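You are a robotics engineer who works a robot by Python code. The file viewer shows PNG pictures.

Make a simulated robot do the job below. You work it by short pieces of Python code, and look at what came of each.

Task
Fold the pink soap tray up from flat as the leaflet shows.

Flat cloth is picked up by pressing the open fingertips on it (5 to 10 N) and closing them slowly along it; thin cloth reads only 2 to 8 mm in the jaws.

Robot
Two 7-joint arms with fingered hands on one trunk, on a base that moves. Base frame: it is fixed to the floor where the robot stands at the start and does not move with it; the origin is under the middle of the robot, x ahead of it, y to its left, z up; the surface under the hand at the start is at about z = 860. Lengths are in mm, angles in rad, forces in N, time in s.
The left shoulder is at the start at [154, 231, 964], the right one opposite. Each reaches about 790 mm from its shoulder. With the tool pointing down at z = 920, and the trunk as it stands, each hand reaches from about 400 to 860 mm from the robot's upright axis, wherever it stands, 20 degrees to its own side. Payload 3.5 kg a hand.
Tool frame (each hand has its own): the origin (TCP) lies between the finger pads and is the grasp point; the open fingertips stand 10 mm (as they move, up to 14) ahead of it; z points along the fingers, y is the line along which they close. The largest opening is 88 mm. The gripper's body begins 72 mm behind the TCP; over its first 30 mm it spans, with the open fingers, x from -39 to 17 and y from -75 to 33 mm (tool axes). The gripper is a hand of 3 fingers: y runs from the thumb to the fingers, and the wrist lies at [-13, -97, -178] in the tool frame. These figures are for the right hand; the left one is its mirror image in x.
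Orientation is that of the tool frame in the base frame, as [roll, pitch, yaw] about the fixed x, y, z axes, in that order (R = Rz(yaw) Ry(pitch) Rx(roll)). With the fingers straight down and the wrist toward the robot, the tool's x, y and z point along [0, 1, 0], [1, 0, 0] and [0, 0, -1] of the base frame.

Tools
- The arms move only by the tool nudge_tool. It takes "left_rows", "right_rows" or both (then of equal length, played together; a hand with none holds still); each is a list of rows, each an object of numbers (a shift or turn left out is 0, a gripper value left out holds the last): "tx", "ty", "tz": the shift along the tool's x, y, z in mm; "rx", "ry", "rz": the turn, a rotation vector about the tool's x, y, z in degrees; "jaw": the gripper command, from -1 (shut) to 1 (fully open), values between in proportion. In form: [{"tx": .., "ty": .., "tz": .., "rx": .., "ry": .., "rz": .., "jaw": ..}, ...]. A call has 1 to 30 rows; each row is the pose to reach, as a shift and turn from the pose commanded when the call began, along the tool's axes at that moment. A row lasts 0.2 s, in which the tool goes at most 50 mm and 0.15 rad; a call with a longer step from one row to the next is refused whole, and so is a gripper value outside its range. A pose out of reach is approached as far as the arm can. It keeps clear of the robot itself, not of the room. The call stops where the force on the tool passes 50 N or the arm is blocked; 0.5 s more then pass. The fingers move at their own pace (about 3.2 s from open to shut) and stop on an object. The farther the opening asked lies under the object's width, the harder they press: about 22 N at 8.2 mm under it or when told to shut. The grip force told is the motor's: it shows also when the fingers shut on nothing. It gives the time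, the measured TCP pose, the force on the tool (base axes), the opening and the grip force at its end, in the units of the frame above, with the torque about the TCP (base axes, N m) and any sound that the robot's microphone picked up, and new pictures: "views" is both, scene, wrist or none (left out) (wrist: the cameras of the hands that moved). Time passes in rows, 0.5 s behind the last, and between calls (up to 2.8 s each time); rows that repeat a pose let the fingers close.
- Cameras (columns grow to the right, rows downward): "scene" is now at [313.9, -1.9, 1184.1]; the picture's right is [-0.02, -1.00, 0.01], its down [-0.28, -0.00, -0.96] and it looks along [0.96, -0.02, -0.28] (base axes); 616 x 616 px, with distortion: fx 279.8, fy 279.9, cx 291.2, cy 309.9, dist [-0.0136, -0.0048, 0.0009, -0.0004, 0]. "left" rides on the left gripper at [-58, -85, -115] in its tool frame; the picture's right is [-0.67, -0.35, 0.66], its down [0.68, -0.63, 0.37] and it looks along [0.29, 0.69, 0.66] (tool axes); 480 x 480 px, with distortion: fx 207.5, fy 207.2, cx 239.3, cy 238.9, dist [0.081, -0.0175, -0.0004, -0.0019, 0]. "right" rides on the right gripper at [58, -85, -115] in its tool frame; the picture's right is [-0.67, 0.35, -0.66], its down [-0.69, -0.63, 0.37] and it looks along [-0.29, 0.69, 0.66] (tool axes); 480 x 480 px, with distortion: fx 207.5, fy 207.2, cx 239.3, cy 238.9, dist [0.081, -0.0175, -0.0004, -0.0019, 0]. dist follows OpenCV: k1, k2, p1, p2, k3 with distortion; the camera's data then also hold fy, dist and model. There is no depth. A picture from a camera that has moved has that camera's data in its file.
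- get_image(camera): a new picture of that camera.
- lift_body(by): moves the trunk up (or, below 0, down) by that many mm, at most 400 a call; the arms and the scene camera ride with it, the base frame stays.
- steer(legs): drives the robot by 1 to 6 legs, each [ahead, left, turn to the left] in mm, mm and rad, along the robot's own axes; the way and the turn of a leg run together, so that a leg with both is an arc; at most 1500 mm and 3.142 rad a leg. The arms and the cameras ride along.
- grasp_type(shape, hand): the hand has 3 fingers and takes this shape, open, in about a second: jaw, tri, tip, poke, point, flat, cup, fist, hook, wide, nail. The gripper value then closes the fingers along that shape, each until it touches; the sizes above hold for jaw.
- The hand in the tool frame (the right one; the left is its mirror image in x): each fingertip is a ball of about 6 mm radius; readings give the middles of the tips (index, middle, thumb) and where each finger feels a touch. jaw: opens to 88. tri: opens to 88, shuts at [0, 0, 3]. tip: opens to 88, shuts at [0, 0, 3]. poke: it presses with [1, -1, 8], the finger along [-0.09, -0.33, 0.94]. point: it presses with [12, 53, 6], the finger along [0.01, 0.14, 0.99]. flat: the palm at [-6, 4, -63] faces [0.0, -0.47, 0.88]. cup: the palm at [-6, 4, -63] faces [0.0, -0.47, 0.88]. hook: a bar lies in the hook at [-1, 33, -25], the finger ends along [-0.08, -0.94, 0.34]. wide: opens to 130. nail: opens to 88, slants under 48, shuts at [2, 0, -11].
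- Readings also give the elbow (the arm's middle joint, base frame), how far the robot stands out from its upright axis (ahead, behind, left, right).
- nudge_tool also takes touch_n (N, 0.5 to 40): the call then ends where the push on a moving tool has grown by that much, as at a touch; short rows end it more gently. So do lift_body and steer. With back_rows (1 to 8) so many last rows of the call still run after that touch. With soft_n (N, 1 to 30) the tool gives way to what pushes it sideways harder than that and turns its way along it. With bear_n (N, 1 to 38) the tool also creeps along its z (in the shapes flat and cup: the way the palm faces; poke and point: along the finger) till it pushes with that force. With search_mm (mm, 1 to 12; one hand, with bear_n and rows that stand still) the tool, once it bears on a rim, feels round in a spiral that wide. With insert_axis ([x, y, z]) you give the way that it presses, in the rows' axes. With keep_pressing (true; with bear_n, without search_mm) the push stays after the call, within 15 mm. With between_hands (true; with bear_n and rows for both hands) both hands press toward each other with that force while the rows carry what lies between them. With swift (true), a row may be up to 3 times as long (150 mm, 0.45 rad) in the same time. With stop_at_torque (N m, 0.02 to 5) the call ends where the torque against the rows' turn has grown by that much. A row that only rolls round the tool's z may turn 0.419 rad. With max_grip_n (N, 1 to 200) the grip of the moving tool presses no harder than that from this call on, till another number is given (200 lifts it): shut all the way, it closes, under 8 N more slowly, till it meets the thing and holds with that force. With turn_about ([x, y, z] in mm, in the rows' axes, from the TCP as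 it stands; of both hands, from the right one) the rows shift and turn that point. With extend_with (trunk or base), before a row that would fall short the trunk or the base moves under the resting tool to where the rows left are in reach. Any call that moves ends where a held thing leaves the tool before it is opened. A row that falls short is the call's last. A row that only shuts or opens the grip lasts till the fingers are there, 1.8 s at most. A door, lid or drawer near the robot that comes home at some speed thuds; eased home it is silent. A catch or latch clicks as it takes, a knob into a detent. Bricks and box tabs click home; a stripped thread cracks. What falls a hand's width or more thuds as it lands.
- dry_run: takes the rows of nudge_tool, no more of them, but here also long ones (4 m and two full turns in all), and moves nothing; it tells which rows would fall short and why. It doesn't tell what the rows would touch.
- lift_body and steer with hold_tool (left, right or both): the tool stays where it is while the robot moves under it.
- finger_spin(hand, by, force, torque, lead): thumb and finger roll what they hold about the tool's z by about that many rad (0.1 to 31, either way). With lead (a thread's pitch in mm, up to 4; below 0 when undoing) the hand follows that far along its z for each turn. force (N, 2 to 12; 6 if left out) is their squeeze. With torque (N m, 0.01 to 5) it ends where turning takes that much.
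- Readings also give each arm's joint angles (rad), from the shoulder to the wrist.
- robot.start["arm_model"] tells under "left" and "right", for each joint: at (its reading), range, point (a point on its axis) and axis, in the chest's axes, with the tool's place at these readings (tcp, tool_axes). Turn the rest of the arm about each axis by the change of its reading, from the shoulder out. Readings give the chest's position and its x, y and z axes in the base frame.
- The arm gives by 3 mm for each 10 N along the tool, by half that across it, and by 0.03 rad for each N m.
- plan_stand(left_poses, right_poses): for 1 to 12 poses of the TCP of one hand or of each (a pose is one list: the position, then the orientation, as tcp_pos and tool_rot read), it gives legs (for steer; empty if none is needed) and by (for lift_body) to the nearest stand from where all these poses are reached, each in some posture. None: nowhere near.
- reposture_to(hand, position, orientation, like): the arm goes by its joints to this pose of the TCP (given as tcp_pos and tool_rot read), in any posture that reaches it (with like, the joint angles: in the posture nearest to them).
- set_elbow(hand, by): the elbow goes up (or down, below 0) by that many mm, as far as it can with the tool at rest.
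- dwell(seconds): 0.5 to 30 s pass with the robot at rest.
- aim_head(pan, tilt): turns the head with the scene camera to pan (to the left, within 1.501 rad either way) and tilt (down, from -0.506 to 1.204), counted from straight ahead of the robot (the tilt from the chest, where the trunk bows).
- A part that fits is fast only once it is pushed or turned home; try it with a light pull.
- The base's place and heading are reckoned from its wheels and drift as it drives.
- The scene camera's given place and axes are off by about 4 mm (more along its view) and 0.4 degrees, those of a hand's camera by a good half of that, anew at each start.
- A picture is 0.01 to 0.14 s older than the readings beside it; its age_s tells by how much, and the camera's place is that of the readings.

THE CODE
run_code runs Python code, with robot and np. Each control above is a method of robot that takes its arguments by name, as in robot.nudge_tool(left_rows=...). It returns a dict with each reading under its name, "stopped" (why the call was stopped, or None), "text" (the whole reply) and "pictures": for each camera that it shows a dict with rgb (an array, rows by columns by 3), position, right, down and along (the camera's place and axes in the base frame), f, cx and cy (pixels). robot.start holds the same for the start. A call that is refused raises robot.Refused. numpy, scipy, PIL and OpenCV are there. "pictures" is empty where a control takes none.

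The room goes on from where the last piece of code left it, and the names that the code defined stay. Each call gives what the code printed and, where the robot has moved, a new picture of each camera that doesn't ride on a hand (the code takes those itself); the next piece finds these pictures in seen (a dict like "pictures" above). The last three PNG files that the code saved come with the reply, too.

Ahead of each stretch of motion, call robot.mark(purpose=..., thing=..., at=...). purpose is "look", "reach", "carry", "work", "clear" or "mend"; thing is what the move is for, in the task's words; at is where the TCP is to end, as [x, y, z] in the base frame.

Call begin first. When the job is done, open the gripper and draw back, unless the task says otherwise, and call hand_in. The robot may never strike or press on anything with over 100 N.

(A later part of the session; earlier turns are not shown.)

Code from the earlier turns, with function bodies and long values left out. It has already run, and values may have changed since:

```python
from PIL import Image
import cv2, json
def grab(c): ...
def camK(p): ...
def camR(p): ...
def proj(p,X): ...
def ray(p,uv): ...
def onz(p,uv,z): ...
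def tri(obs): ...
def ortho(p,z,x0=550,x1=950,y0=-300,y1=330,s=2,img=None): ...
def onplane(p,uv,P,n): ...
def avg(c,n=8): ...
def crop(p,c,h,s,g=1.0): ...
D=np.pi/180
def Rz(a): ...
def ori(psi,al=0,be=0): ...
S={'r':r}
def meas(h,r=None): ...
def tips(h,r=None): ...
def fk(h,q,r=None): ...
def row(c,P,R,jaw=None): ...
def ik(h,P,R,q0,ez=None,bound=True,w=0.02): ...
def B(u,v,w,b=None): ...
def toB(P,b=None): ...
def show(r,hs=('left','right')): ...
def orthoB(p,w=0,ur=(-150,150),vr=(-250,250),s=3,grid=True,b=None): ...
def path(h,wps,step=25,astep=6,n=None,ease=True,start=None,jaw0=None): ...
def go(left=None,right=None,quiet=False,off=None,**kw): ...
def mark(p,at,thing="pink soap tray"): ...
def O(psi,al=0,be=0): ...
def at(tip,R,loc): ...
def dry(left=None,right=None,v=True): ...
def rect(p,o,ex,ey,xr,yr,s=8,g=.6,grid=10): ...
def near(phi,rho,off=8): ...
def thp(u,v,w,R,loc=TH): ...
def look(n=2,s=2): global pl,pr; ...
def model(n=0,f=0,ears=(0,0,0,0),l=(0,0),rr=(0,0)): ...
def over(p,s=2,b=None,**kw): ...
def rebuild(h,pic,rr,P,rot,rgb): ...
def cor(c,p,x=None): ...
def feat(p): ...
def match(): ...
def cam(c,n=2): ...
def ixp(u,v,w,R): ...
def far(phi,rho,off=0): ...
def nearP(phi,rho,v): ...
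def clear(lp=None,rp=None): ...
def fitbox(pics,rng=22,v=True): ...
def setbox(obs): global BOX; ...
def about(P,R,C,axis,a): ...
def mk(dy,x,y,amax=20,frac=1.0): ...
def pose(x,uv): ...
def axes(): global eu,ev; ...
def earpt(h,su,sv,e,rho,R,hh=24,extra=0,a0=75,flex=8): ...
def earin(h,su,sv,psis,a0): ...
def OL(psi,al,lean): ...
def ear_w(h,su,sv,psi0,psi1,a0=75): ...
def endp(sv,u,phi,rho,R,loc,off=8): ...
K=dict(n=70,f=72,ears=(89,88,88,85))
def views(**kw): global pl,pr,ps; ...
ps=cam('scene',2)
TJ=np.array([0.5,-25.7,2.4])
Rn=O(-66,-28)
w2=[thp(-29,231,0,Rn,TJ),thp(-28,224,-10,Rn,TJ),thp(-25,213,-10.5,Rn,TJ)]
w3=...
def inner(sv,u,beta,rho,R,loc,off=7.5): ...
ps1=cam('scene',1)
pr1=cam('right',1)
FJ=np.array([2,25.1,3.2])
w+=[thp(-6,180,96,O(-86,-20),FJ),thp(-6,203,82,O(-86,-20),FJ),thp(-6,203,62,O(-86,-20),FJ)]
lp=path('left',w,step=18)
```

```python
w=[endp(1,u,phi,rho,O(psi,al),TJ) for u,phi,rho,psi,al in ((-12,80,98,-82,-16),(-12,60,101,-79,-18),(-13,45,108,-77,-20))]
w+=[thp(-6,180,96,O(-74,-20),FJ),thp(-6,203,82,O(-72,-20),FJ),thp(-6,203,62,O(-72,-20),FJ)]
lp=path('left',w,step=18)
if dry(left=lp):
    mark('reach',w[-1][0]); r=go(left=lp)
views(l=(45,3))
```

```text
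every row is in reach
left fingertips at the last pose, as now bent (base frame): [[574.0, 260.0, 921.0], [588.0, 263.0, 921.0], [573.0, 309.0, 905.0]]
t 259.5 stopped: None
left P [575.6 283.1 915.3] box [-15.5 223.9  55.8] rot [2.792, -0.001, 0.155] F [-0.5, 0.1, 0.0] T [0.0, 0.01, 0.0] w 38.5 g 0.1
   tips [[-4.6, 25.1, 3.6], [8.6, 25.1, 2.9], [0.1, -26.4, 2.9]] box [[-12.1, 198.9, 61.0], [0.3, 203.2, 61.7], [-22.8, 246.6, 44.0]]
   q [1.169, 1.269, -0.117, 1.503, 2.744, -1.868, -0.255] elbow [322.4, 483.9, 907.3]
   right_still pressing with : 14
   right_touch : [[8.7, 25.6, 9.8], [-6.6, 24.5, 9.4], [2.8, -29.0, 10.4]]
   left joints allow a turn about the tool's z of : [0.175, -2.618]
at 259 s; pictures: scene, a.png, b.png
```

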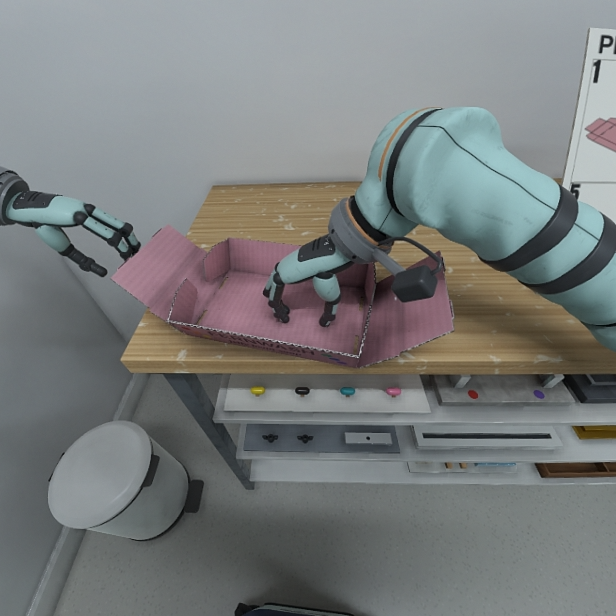

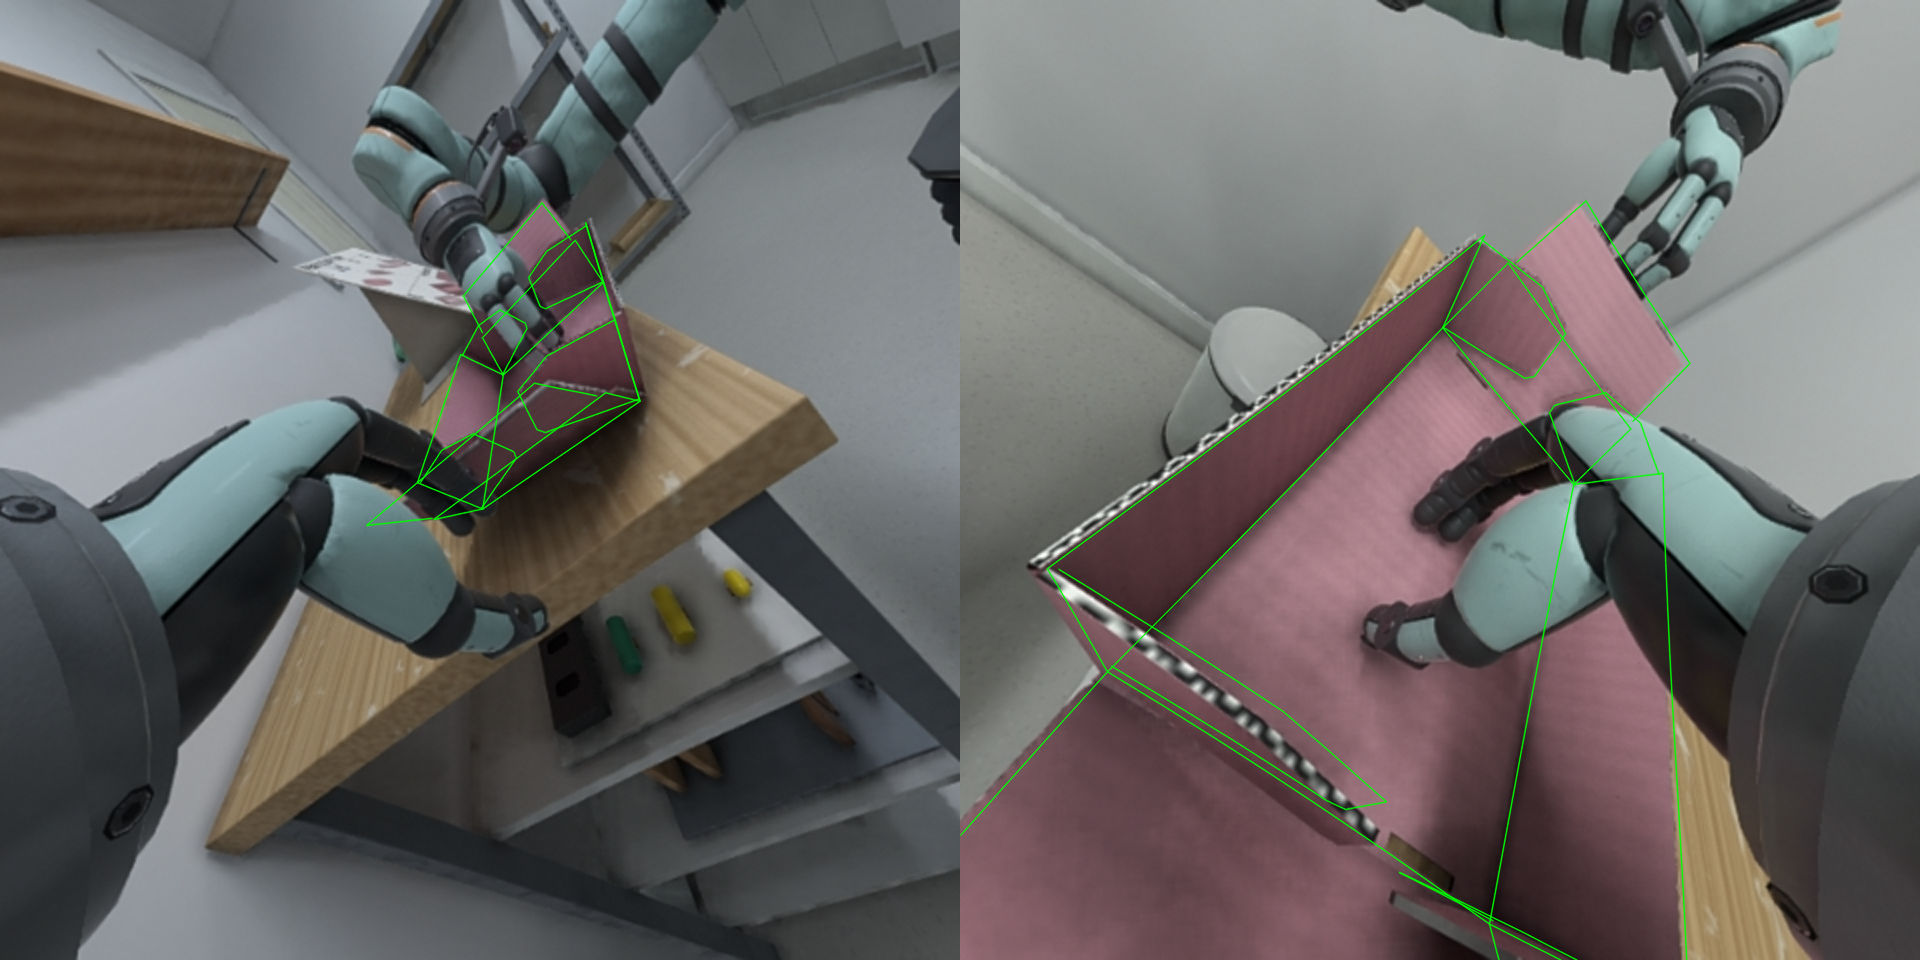

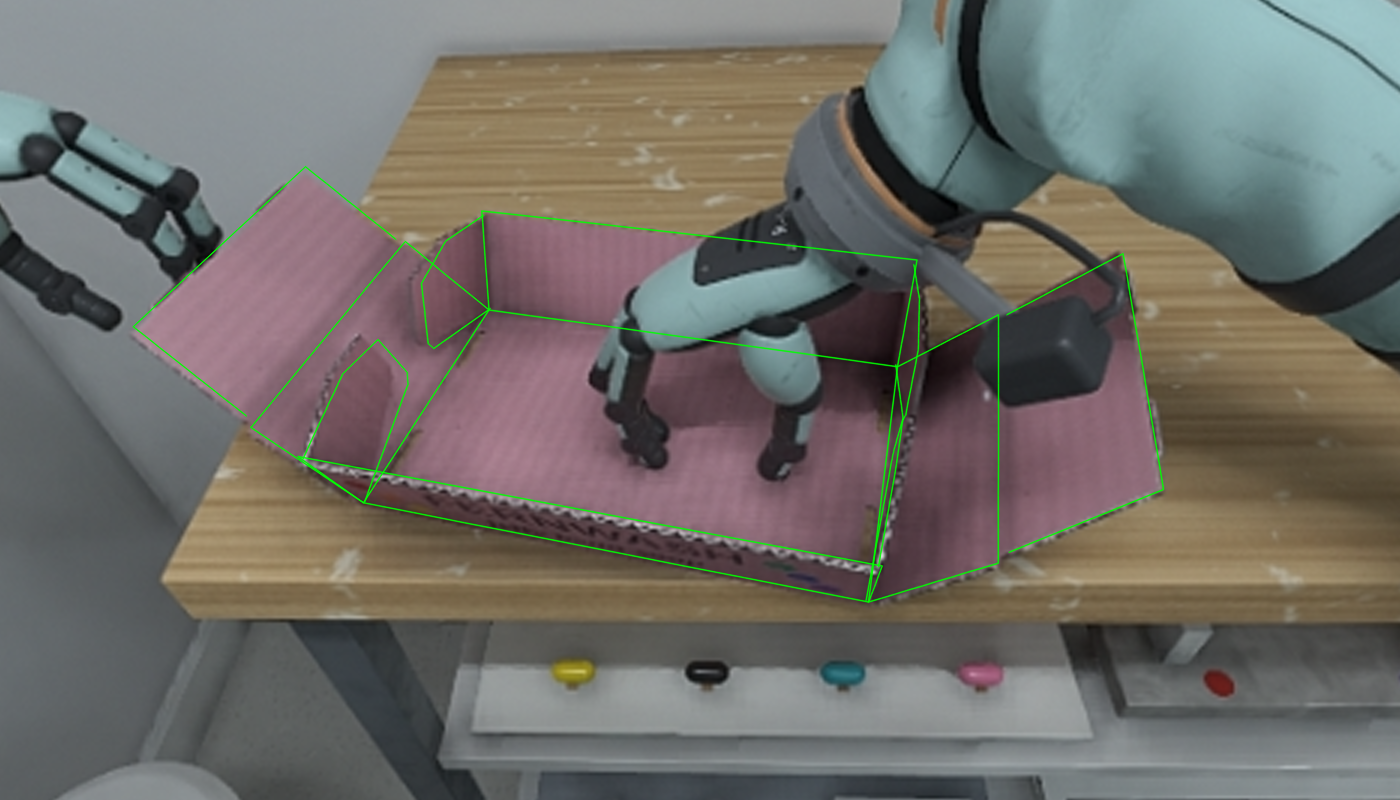

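```python
views(l=(45,2))
show(S['r'])
Image.fromarray(cv2.resize(ps['rgb'],None,fx=2,fy=2,interpolation=cv2.INTER_CUBIC)).save('c.png')
```

```text
t 259.5 stopped: None
left P [575.6 283.1 915.3] box [-15.5 223.9  55.8] rot [2.792, -0.001, 0.155] F [-0.5, 0.1, 0.0] T [0.0, 0.01, 0.0] w 38.5 g 0.1
   tips [[-4.6, 25.1, 3.6], [8.6, 25.1, 2.9], [0.1, -26.4, 2.9]] box [[-12.1, 198.9, 61.0], [0.3, 203.2, 61.7], [-22.8, 246.6, 44.0]]
   q [1.169, 1.269, -0.117, 1.503, 2.744, -1.868, -0.255] elbow [322.4, 483.9, 907.3]
right P [535.5  28.4 870.8] box [-14.1 -33.9  11.3] rot [-3.14, 0.001, 2.989] F [0.7, 2.2, 12.8] T [-0.05, 0.07, -0.03] w 37.1 g 0.1
   tips [[5.3, 23.3, 2.1], [-8.6, 26.1, 3.2], [-0.4, -26.3, 2.6]] box [[-19.6, -10.7, 9.2], [-5.8, -7.8, 8.1], [-13.5, -60.2, 8.7]]
   q [1.745, 0.738, -0.782, 1.761, 2.059, -1.634, 0.435] elbow [445.6, -319.1, 930.9]
   right_still pressing with : 14
   right_touch : [[8.7, 25.6, 9.8], [-6.6, 24.5, 9.4], [2.8, -29.0, 10.4]]
   left joints allow a turn about the tool's z of : [0.175, -2.618]
at 259 s; pictures: a.png, b.png, c.png
```

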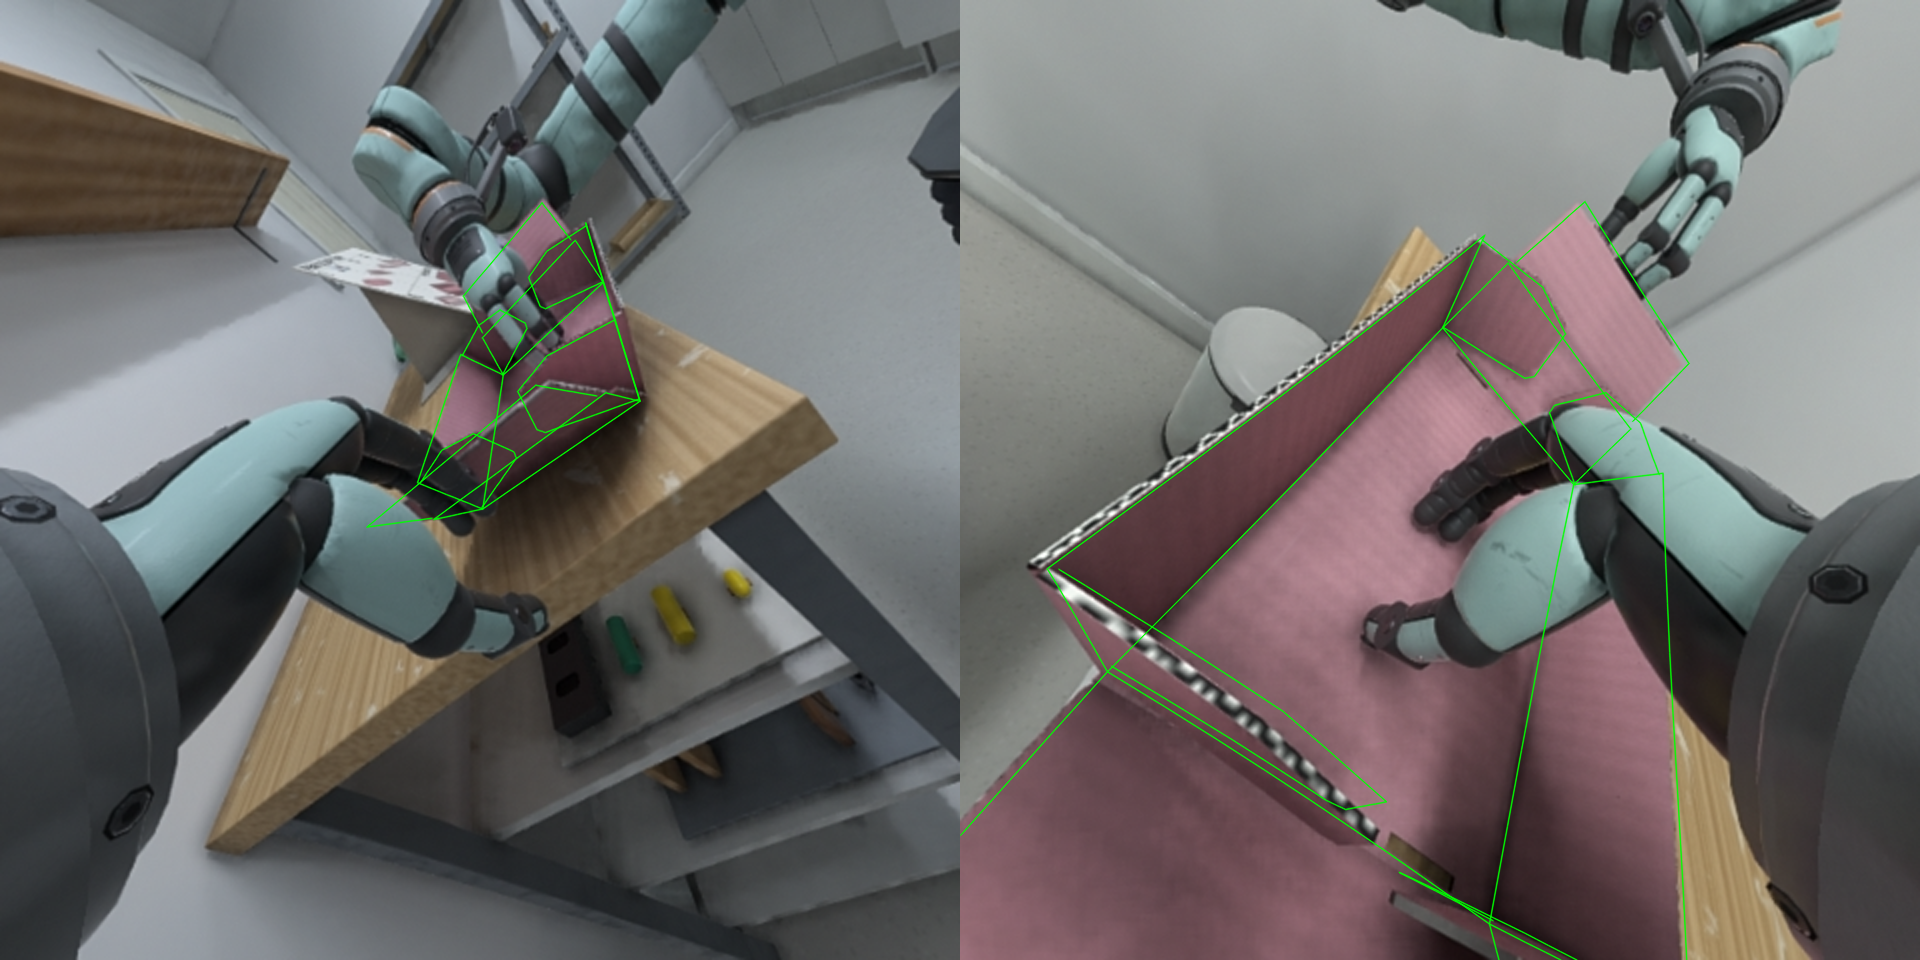

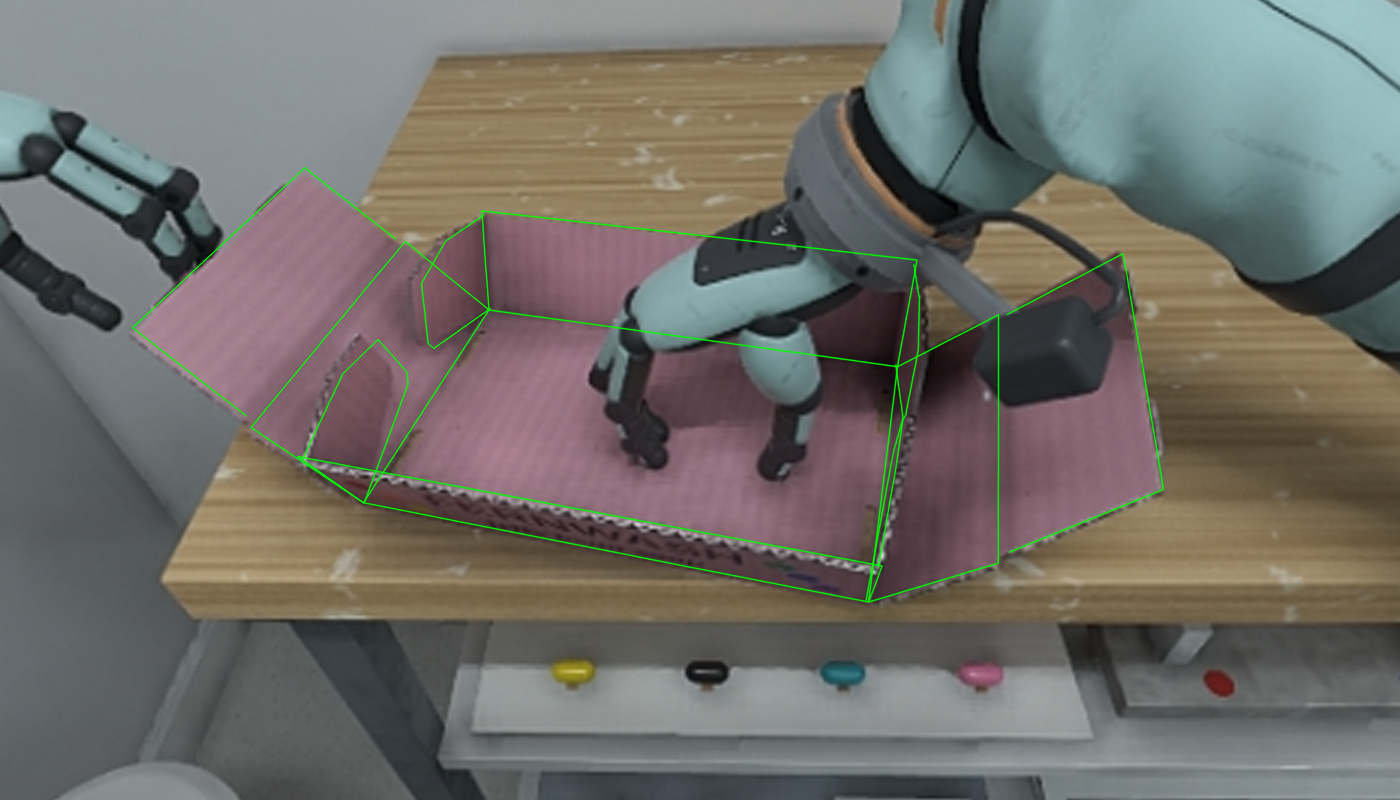

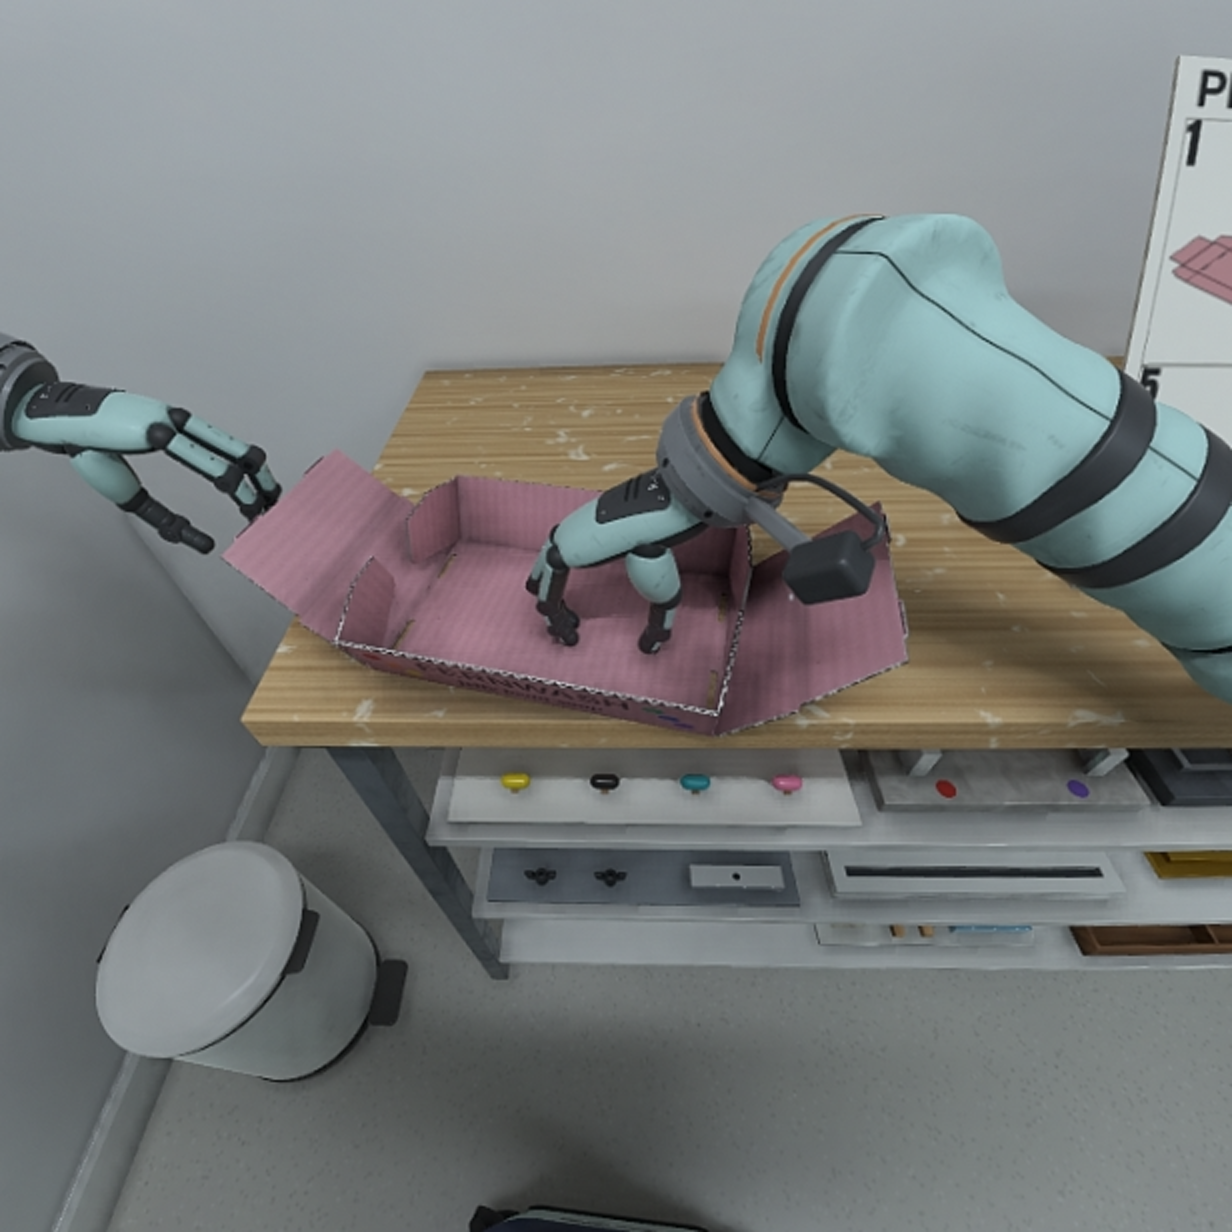

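```python
wps=[thp(-3,190,61,O(-73,-20),FJ),thp(-1,170,77,O(-75,-20),FJ),thp(0,144,91,O(-80,-20),FJ),thp(0,117,97,O(-85,-20),FJ),thp(0,99,97,O(-87,-20),FJ),inner(1,0,50,39,O(-88,-20),FJ)]
lp=path('left',wps,step=9)
print(len(lp),clear(lp))
if dry(left=lp):
    mark('work',lp[-1][0]); r=go(left=lp)
    views(l=(90,50))
```

```text
19 [145. 140. 135. 130. 126. 121. 115. 110. 105. 100.  94.  87.  79.  70.  62.  55.  49.  44.  40.]
every row is in reach
left fingertips at the last pose, as now bent (base frame): [[560.0, 140.0, 949.0], [574.0, 138.0, 949.0], [571.0, 187.0, 931.0]]
t 263.8 stopped: None
left P [568.1 163.5 943. ] box [ -3.7 104.7  83.5] rot [2.787, 0.002, -0.123] F [0.0, 0.6, 0.8] T [-0.06, 0.0, 0.0] w 37.5 g 0.1
   tips [[-4.8, 24.2, 3.0], [9.3, 25.1, 3.8], [0.1, -26.4, 2.9]] box [[-7.5, 80.8, 89.1], [6.6, 80.2, 88.6], [-4.5, 128.4, 71.6]]
   q [1.477, 1.051, -0.335, 1.508, 2.768, -1.923, -0.166] elbow [389.7, 421.3, 912.2]
   left_touch : [[-9.2, 26.1, 10.0], [4.5, 29.6, 7.4], None]
   right_still pressing with : 14
   right_touch : [[8.5, 20.9, 8.4], [-6.7, 21.1, 8.8], [2.9, -26.3, 8.9]]
   left joints allow a turn about the tool's z of : [0.175, -3.142]
at 264 s; pictures: scene, a.png, b.png
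```

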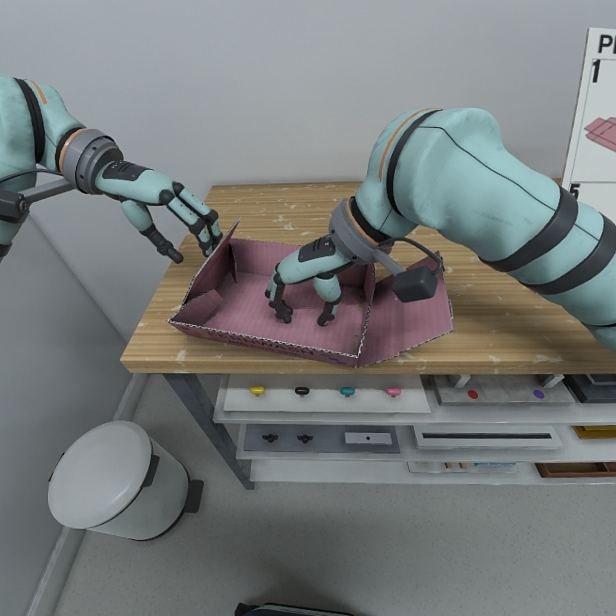

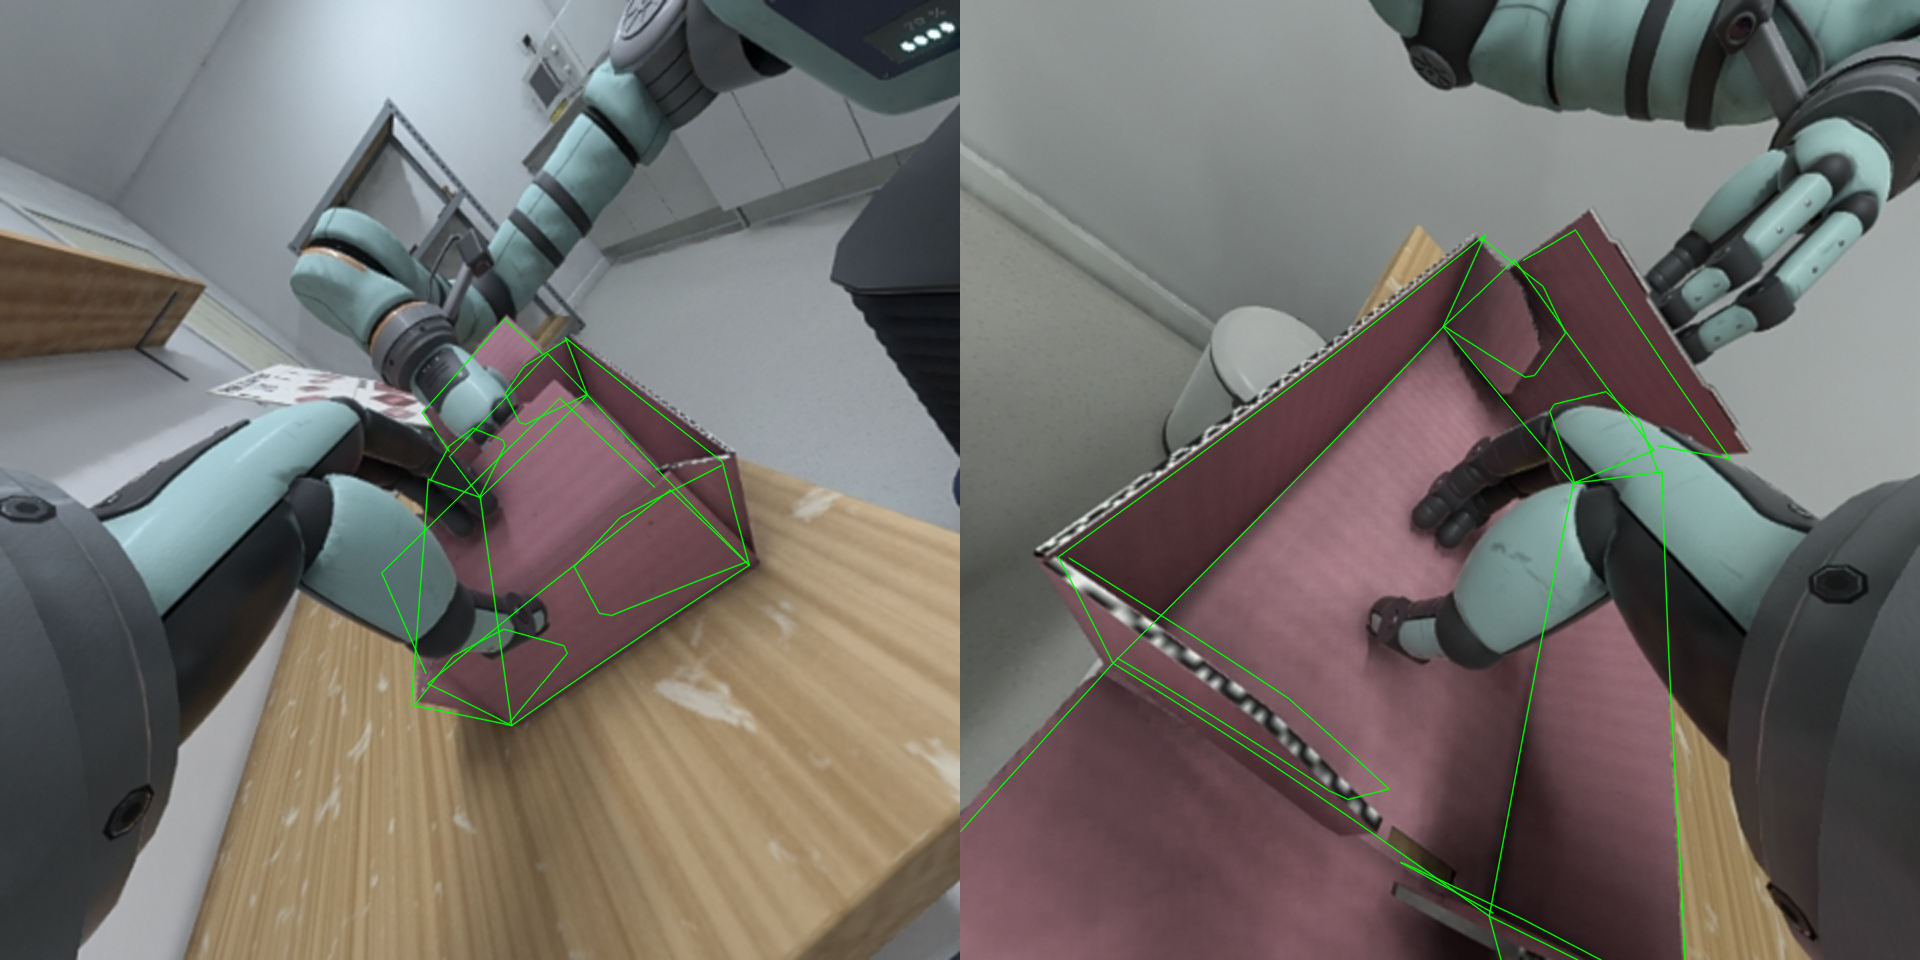

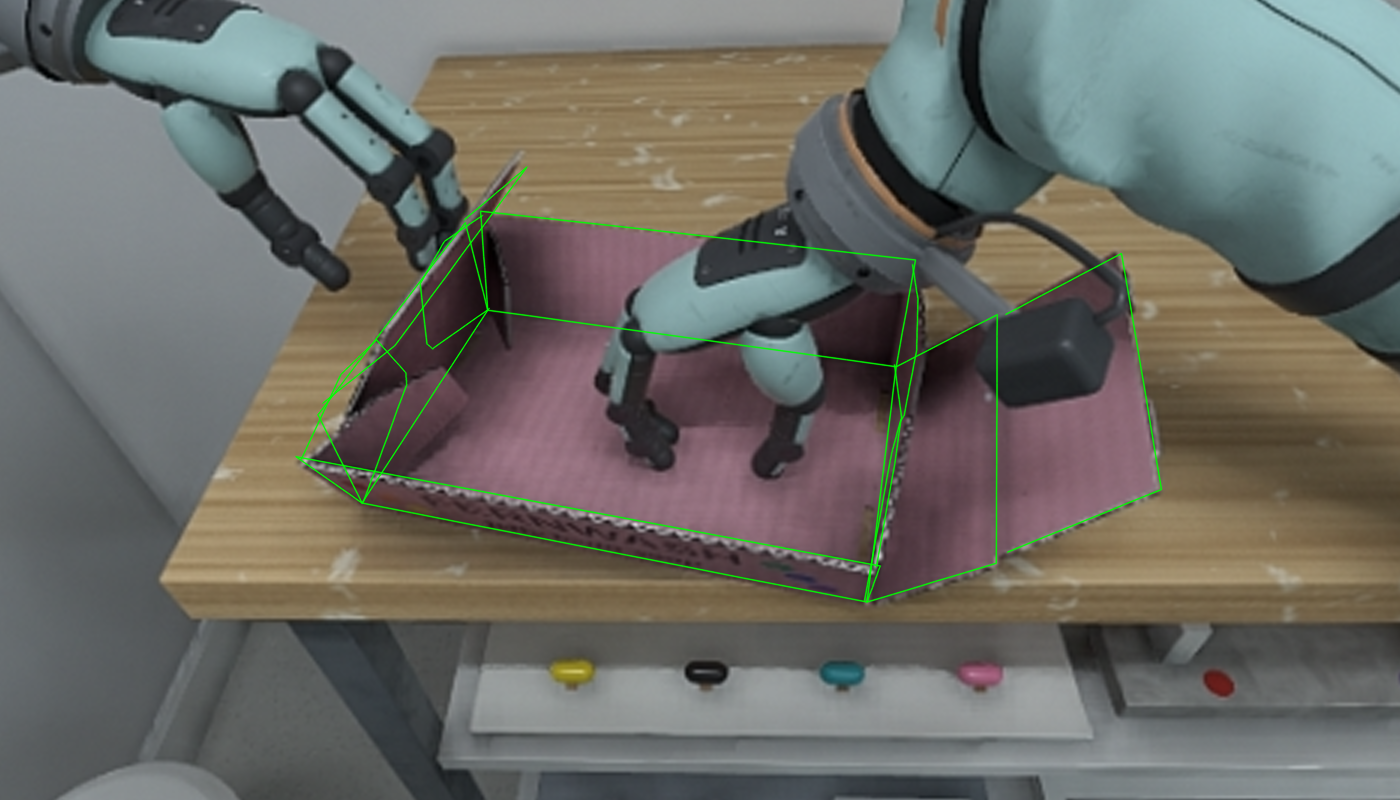

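```python
pl=cam('left',4);pr=cam('right',4);ps=cam('scene',4)
k={**K,'ears':(122,88,122,85),'l':(102,22)}
Image.fromarray(np.hstack([crop(pl,(290,270),100,5,.8),crop(pr,(320,180),100,5,.7)])).save('a.png')
Image.fromarray(np.hstack([over(pl,s=5,**k)[850:1850,950:1950],over(pr,s=5,**k)[400:1400,1100:2100]])).save('b.png')
Image.fromarray(np.hstack([crop(ps,(220,275),70,7,.8),over(ps,s=7,**k)[205*7:345*7,150*7:290*7]])).save('c.png')
```

```text
at 264 s; pictures: a.png, b.png, c.png
```

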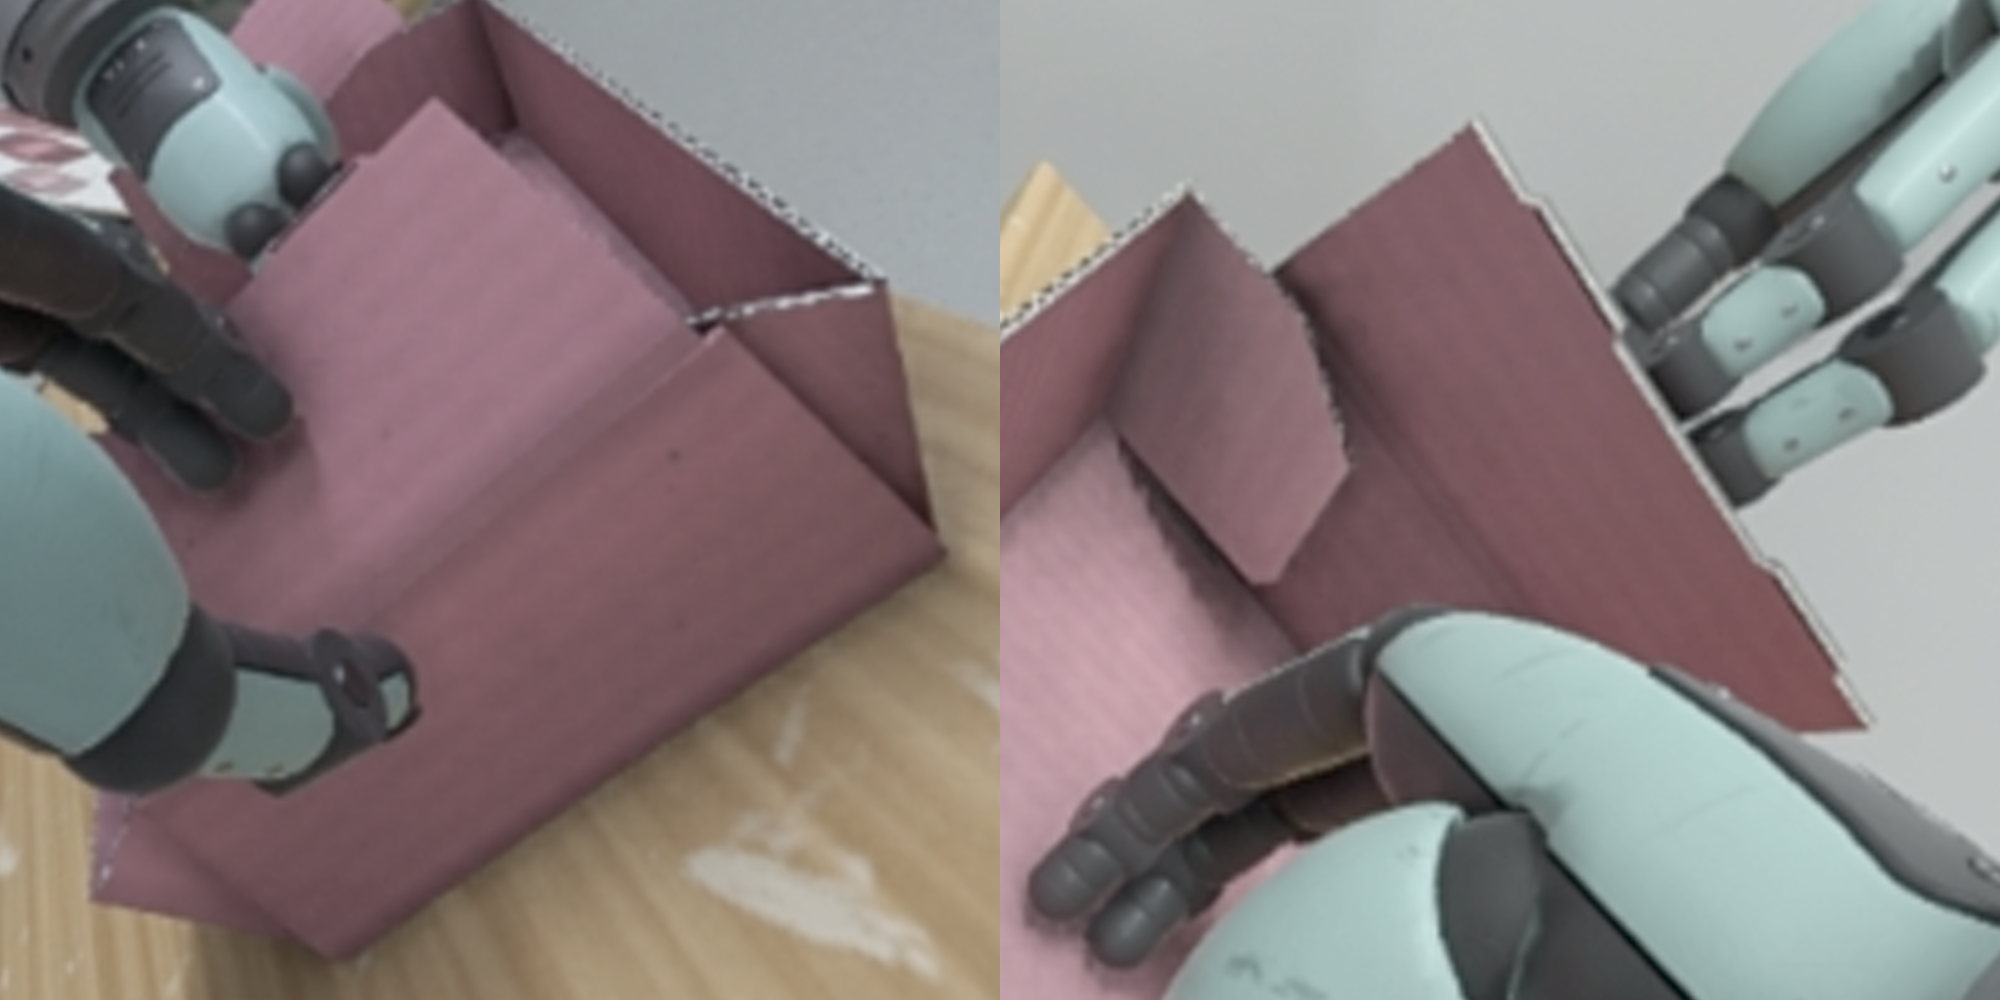

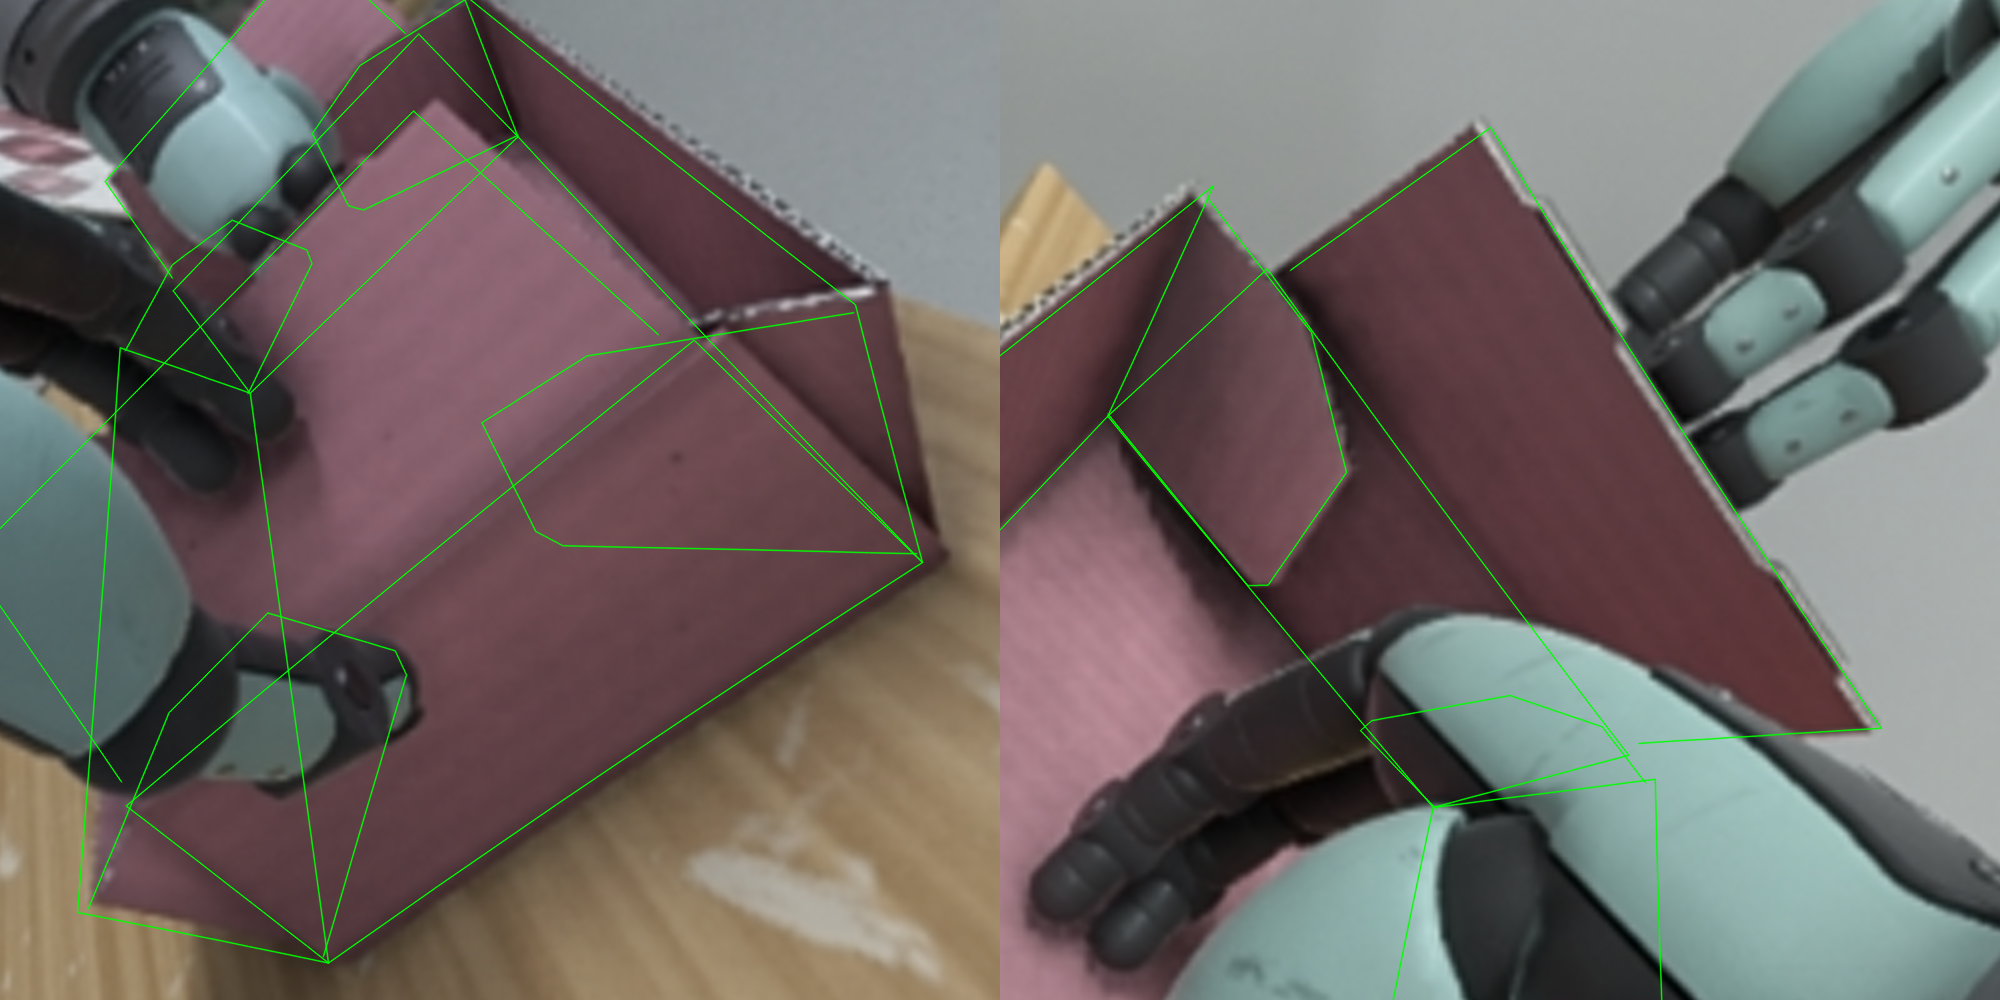

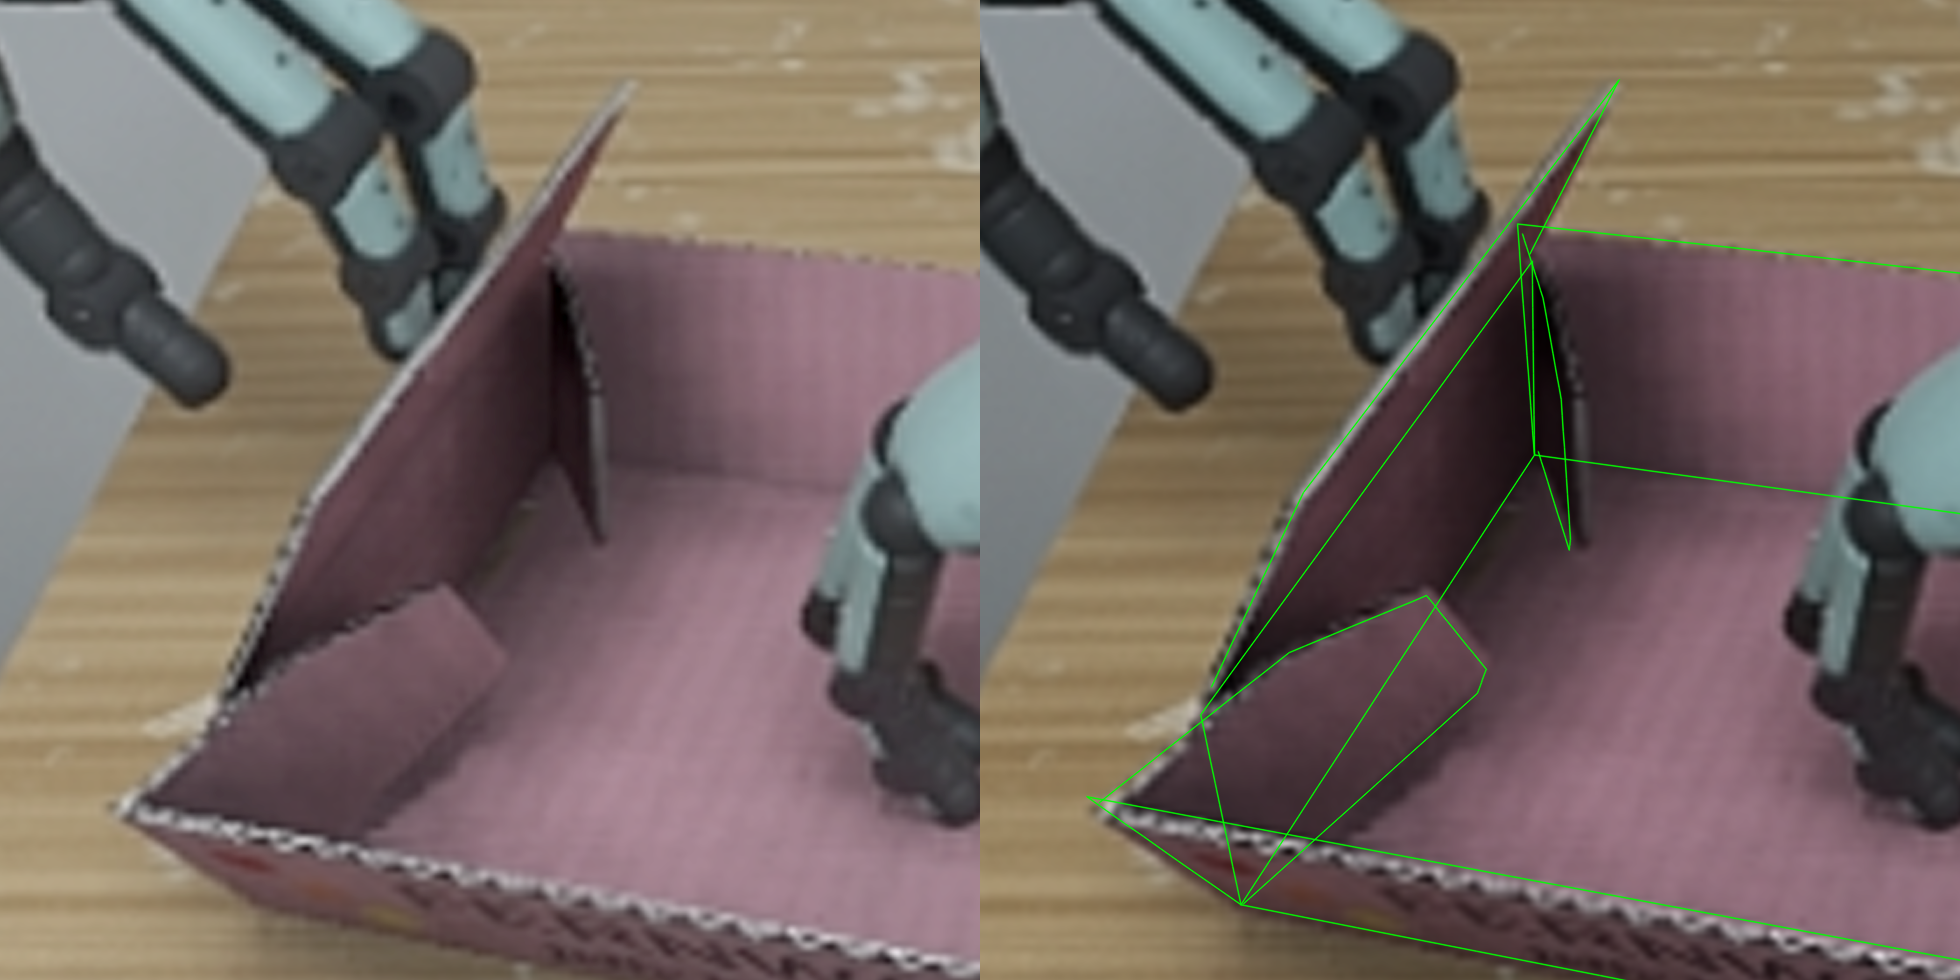

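```python
wps=[thp(0,75,80,O(-89,-20),FJ),thp(0,68.5,70,O(-90,-19),FJ),thp(0,64,59,O(-90,-16),FJ)]
lp=path('left',wps,step=6)
print(len(lp),clear(lp)); print([toB(x[0]+x[1]@TJ).round(0).tolist() for x in lp])
if dry(left=lp):
    mark('work',lp[-1][0]); r=go(left=lp)
def look3(k,cl=(290,270),cr=(320,180),cs=(220,275),new=True):
    global pl,pr,ps
    if new: pl=cam('left',3);pr=cam('right',3);ps=cam('scene',3)
    k={**K,**k}
    def oc(p,c,h,s): return over(p,s=s,**k)[(c[1]-h)*s:(c[1]+h)*s,(c[0]-h)*s:(c[0]+h)*s]
    Image.fromarray(np.hstack([crop(pl,cl,125,4,.8),crop(pr,cr,125,4,.7)])).save('a.png')
    Image.fromarray(np.hstack([oc(pl,cl,125,4),oc(pr,cr,125,4)])).save('b.png')
    Image.fromarray(np.hstack([crop(ps,cs,70,7,.8),oc(ps,cs,70,7)])).save('c.png')
look3(dict(ears=(112,88,112,85),l=(92,92)),cl=(300,250))
```

```text
7 [41. 38. 34. 31. 26. 21. 18.]
[[-3.0, 126.0, 69.0], [-3.0, 124.0, 65.0], [-2.0, 121.0, 61.0], [-2.0, 118.0, 57.0], [-1.0, 116.0, 53.0], [-1.0, 114.0, 48.0], [-2.0, 113.0, 46.0]]
every row is in reach
left fingertips at the last pose, as now bent (base frame): [[559.0, 126.0, 918.0], [572.0, 122.0, 917.0], [571.0, 172.0, 904.0]]
t 265.6 stopped: None
left P [567.7 147.  917.5] box [-1.4 88.3 58. ] rot [2.87, 0.002, -0.167] F [0.2, -0.5, 2.9] T [-0.08, 0.01, 0.07] w 38.3 g 0.0
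   tips [[-5.0, 26.0, 3.1], [10.3, 24.9, 2.9], [0.1, -26.4, 2.9]] box [[-6.5, 62.5, 62.0], [8.8, 63.5, 61.9], [-1.2, 113.0, 48.1]]
   q [1.485, 1.012, -0.393, 1.532, 2.714, -1.943, -0.169] elbow [394.5, 413.1, 911.3]
   left_touch : [[-7.2, 26.8, 10.2], [6.7, 24.5, 9.8], None]
   right_still pressing with : 14
   right_touch : [[7.9, 22.8, 9.4], [-6.7, 21.0, 8.7], [3.0, -25.0, 8.8]]
   left joints allow a turn about the tool's z of : [0.175, -3.316]
at 267 s; pictures: scene, a.png, b.png, c.png
```

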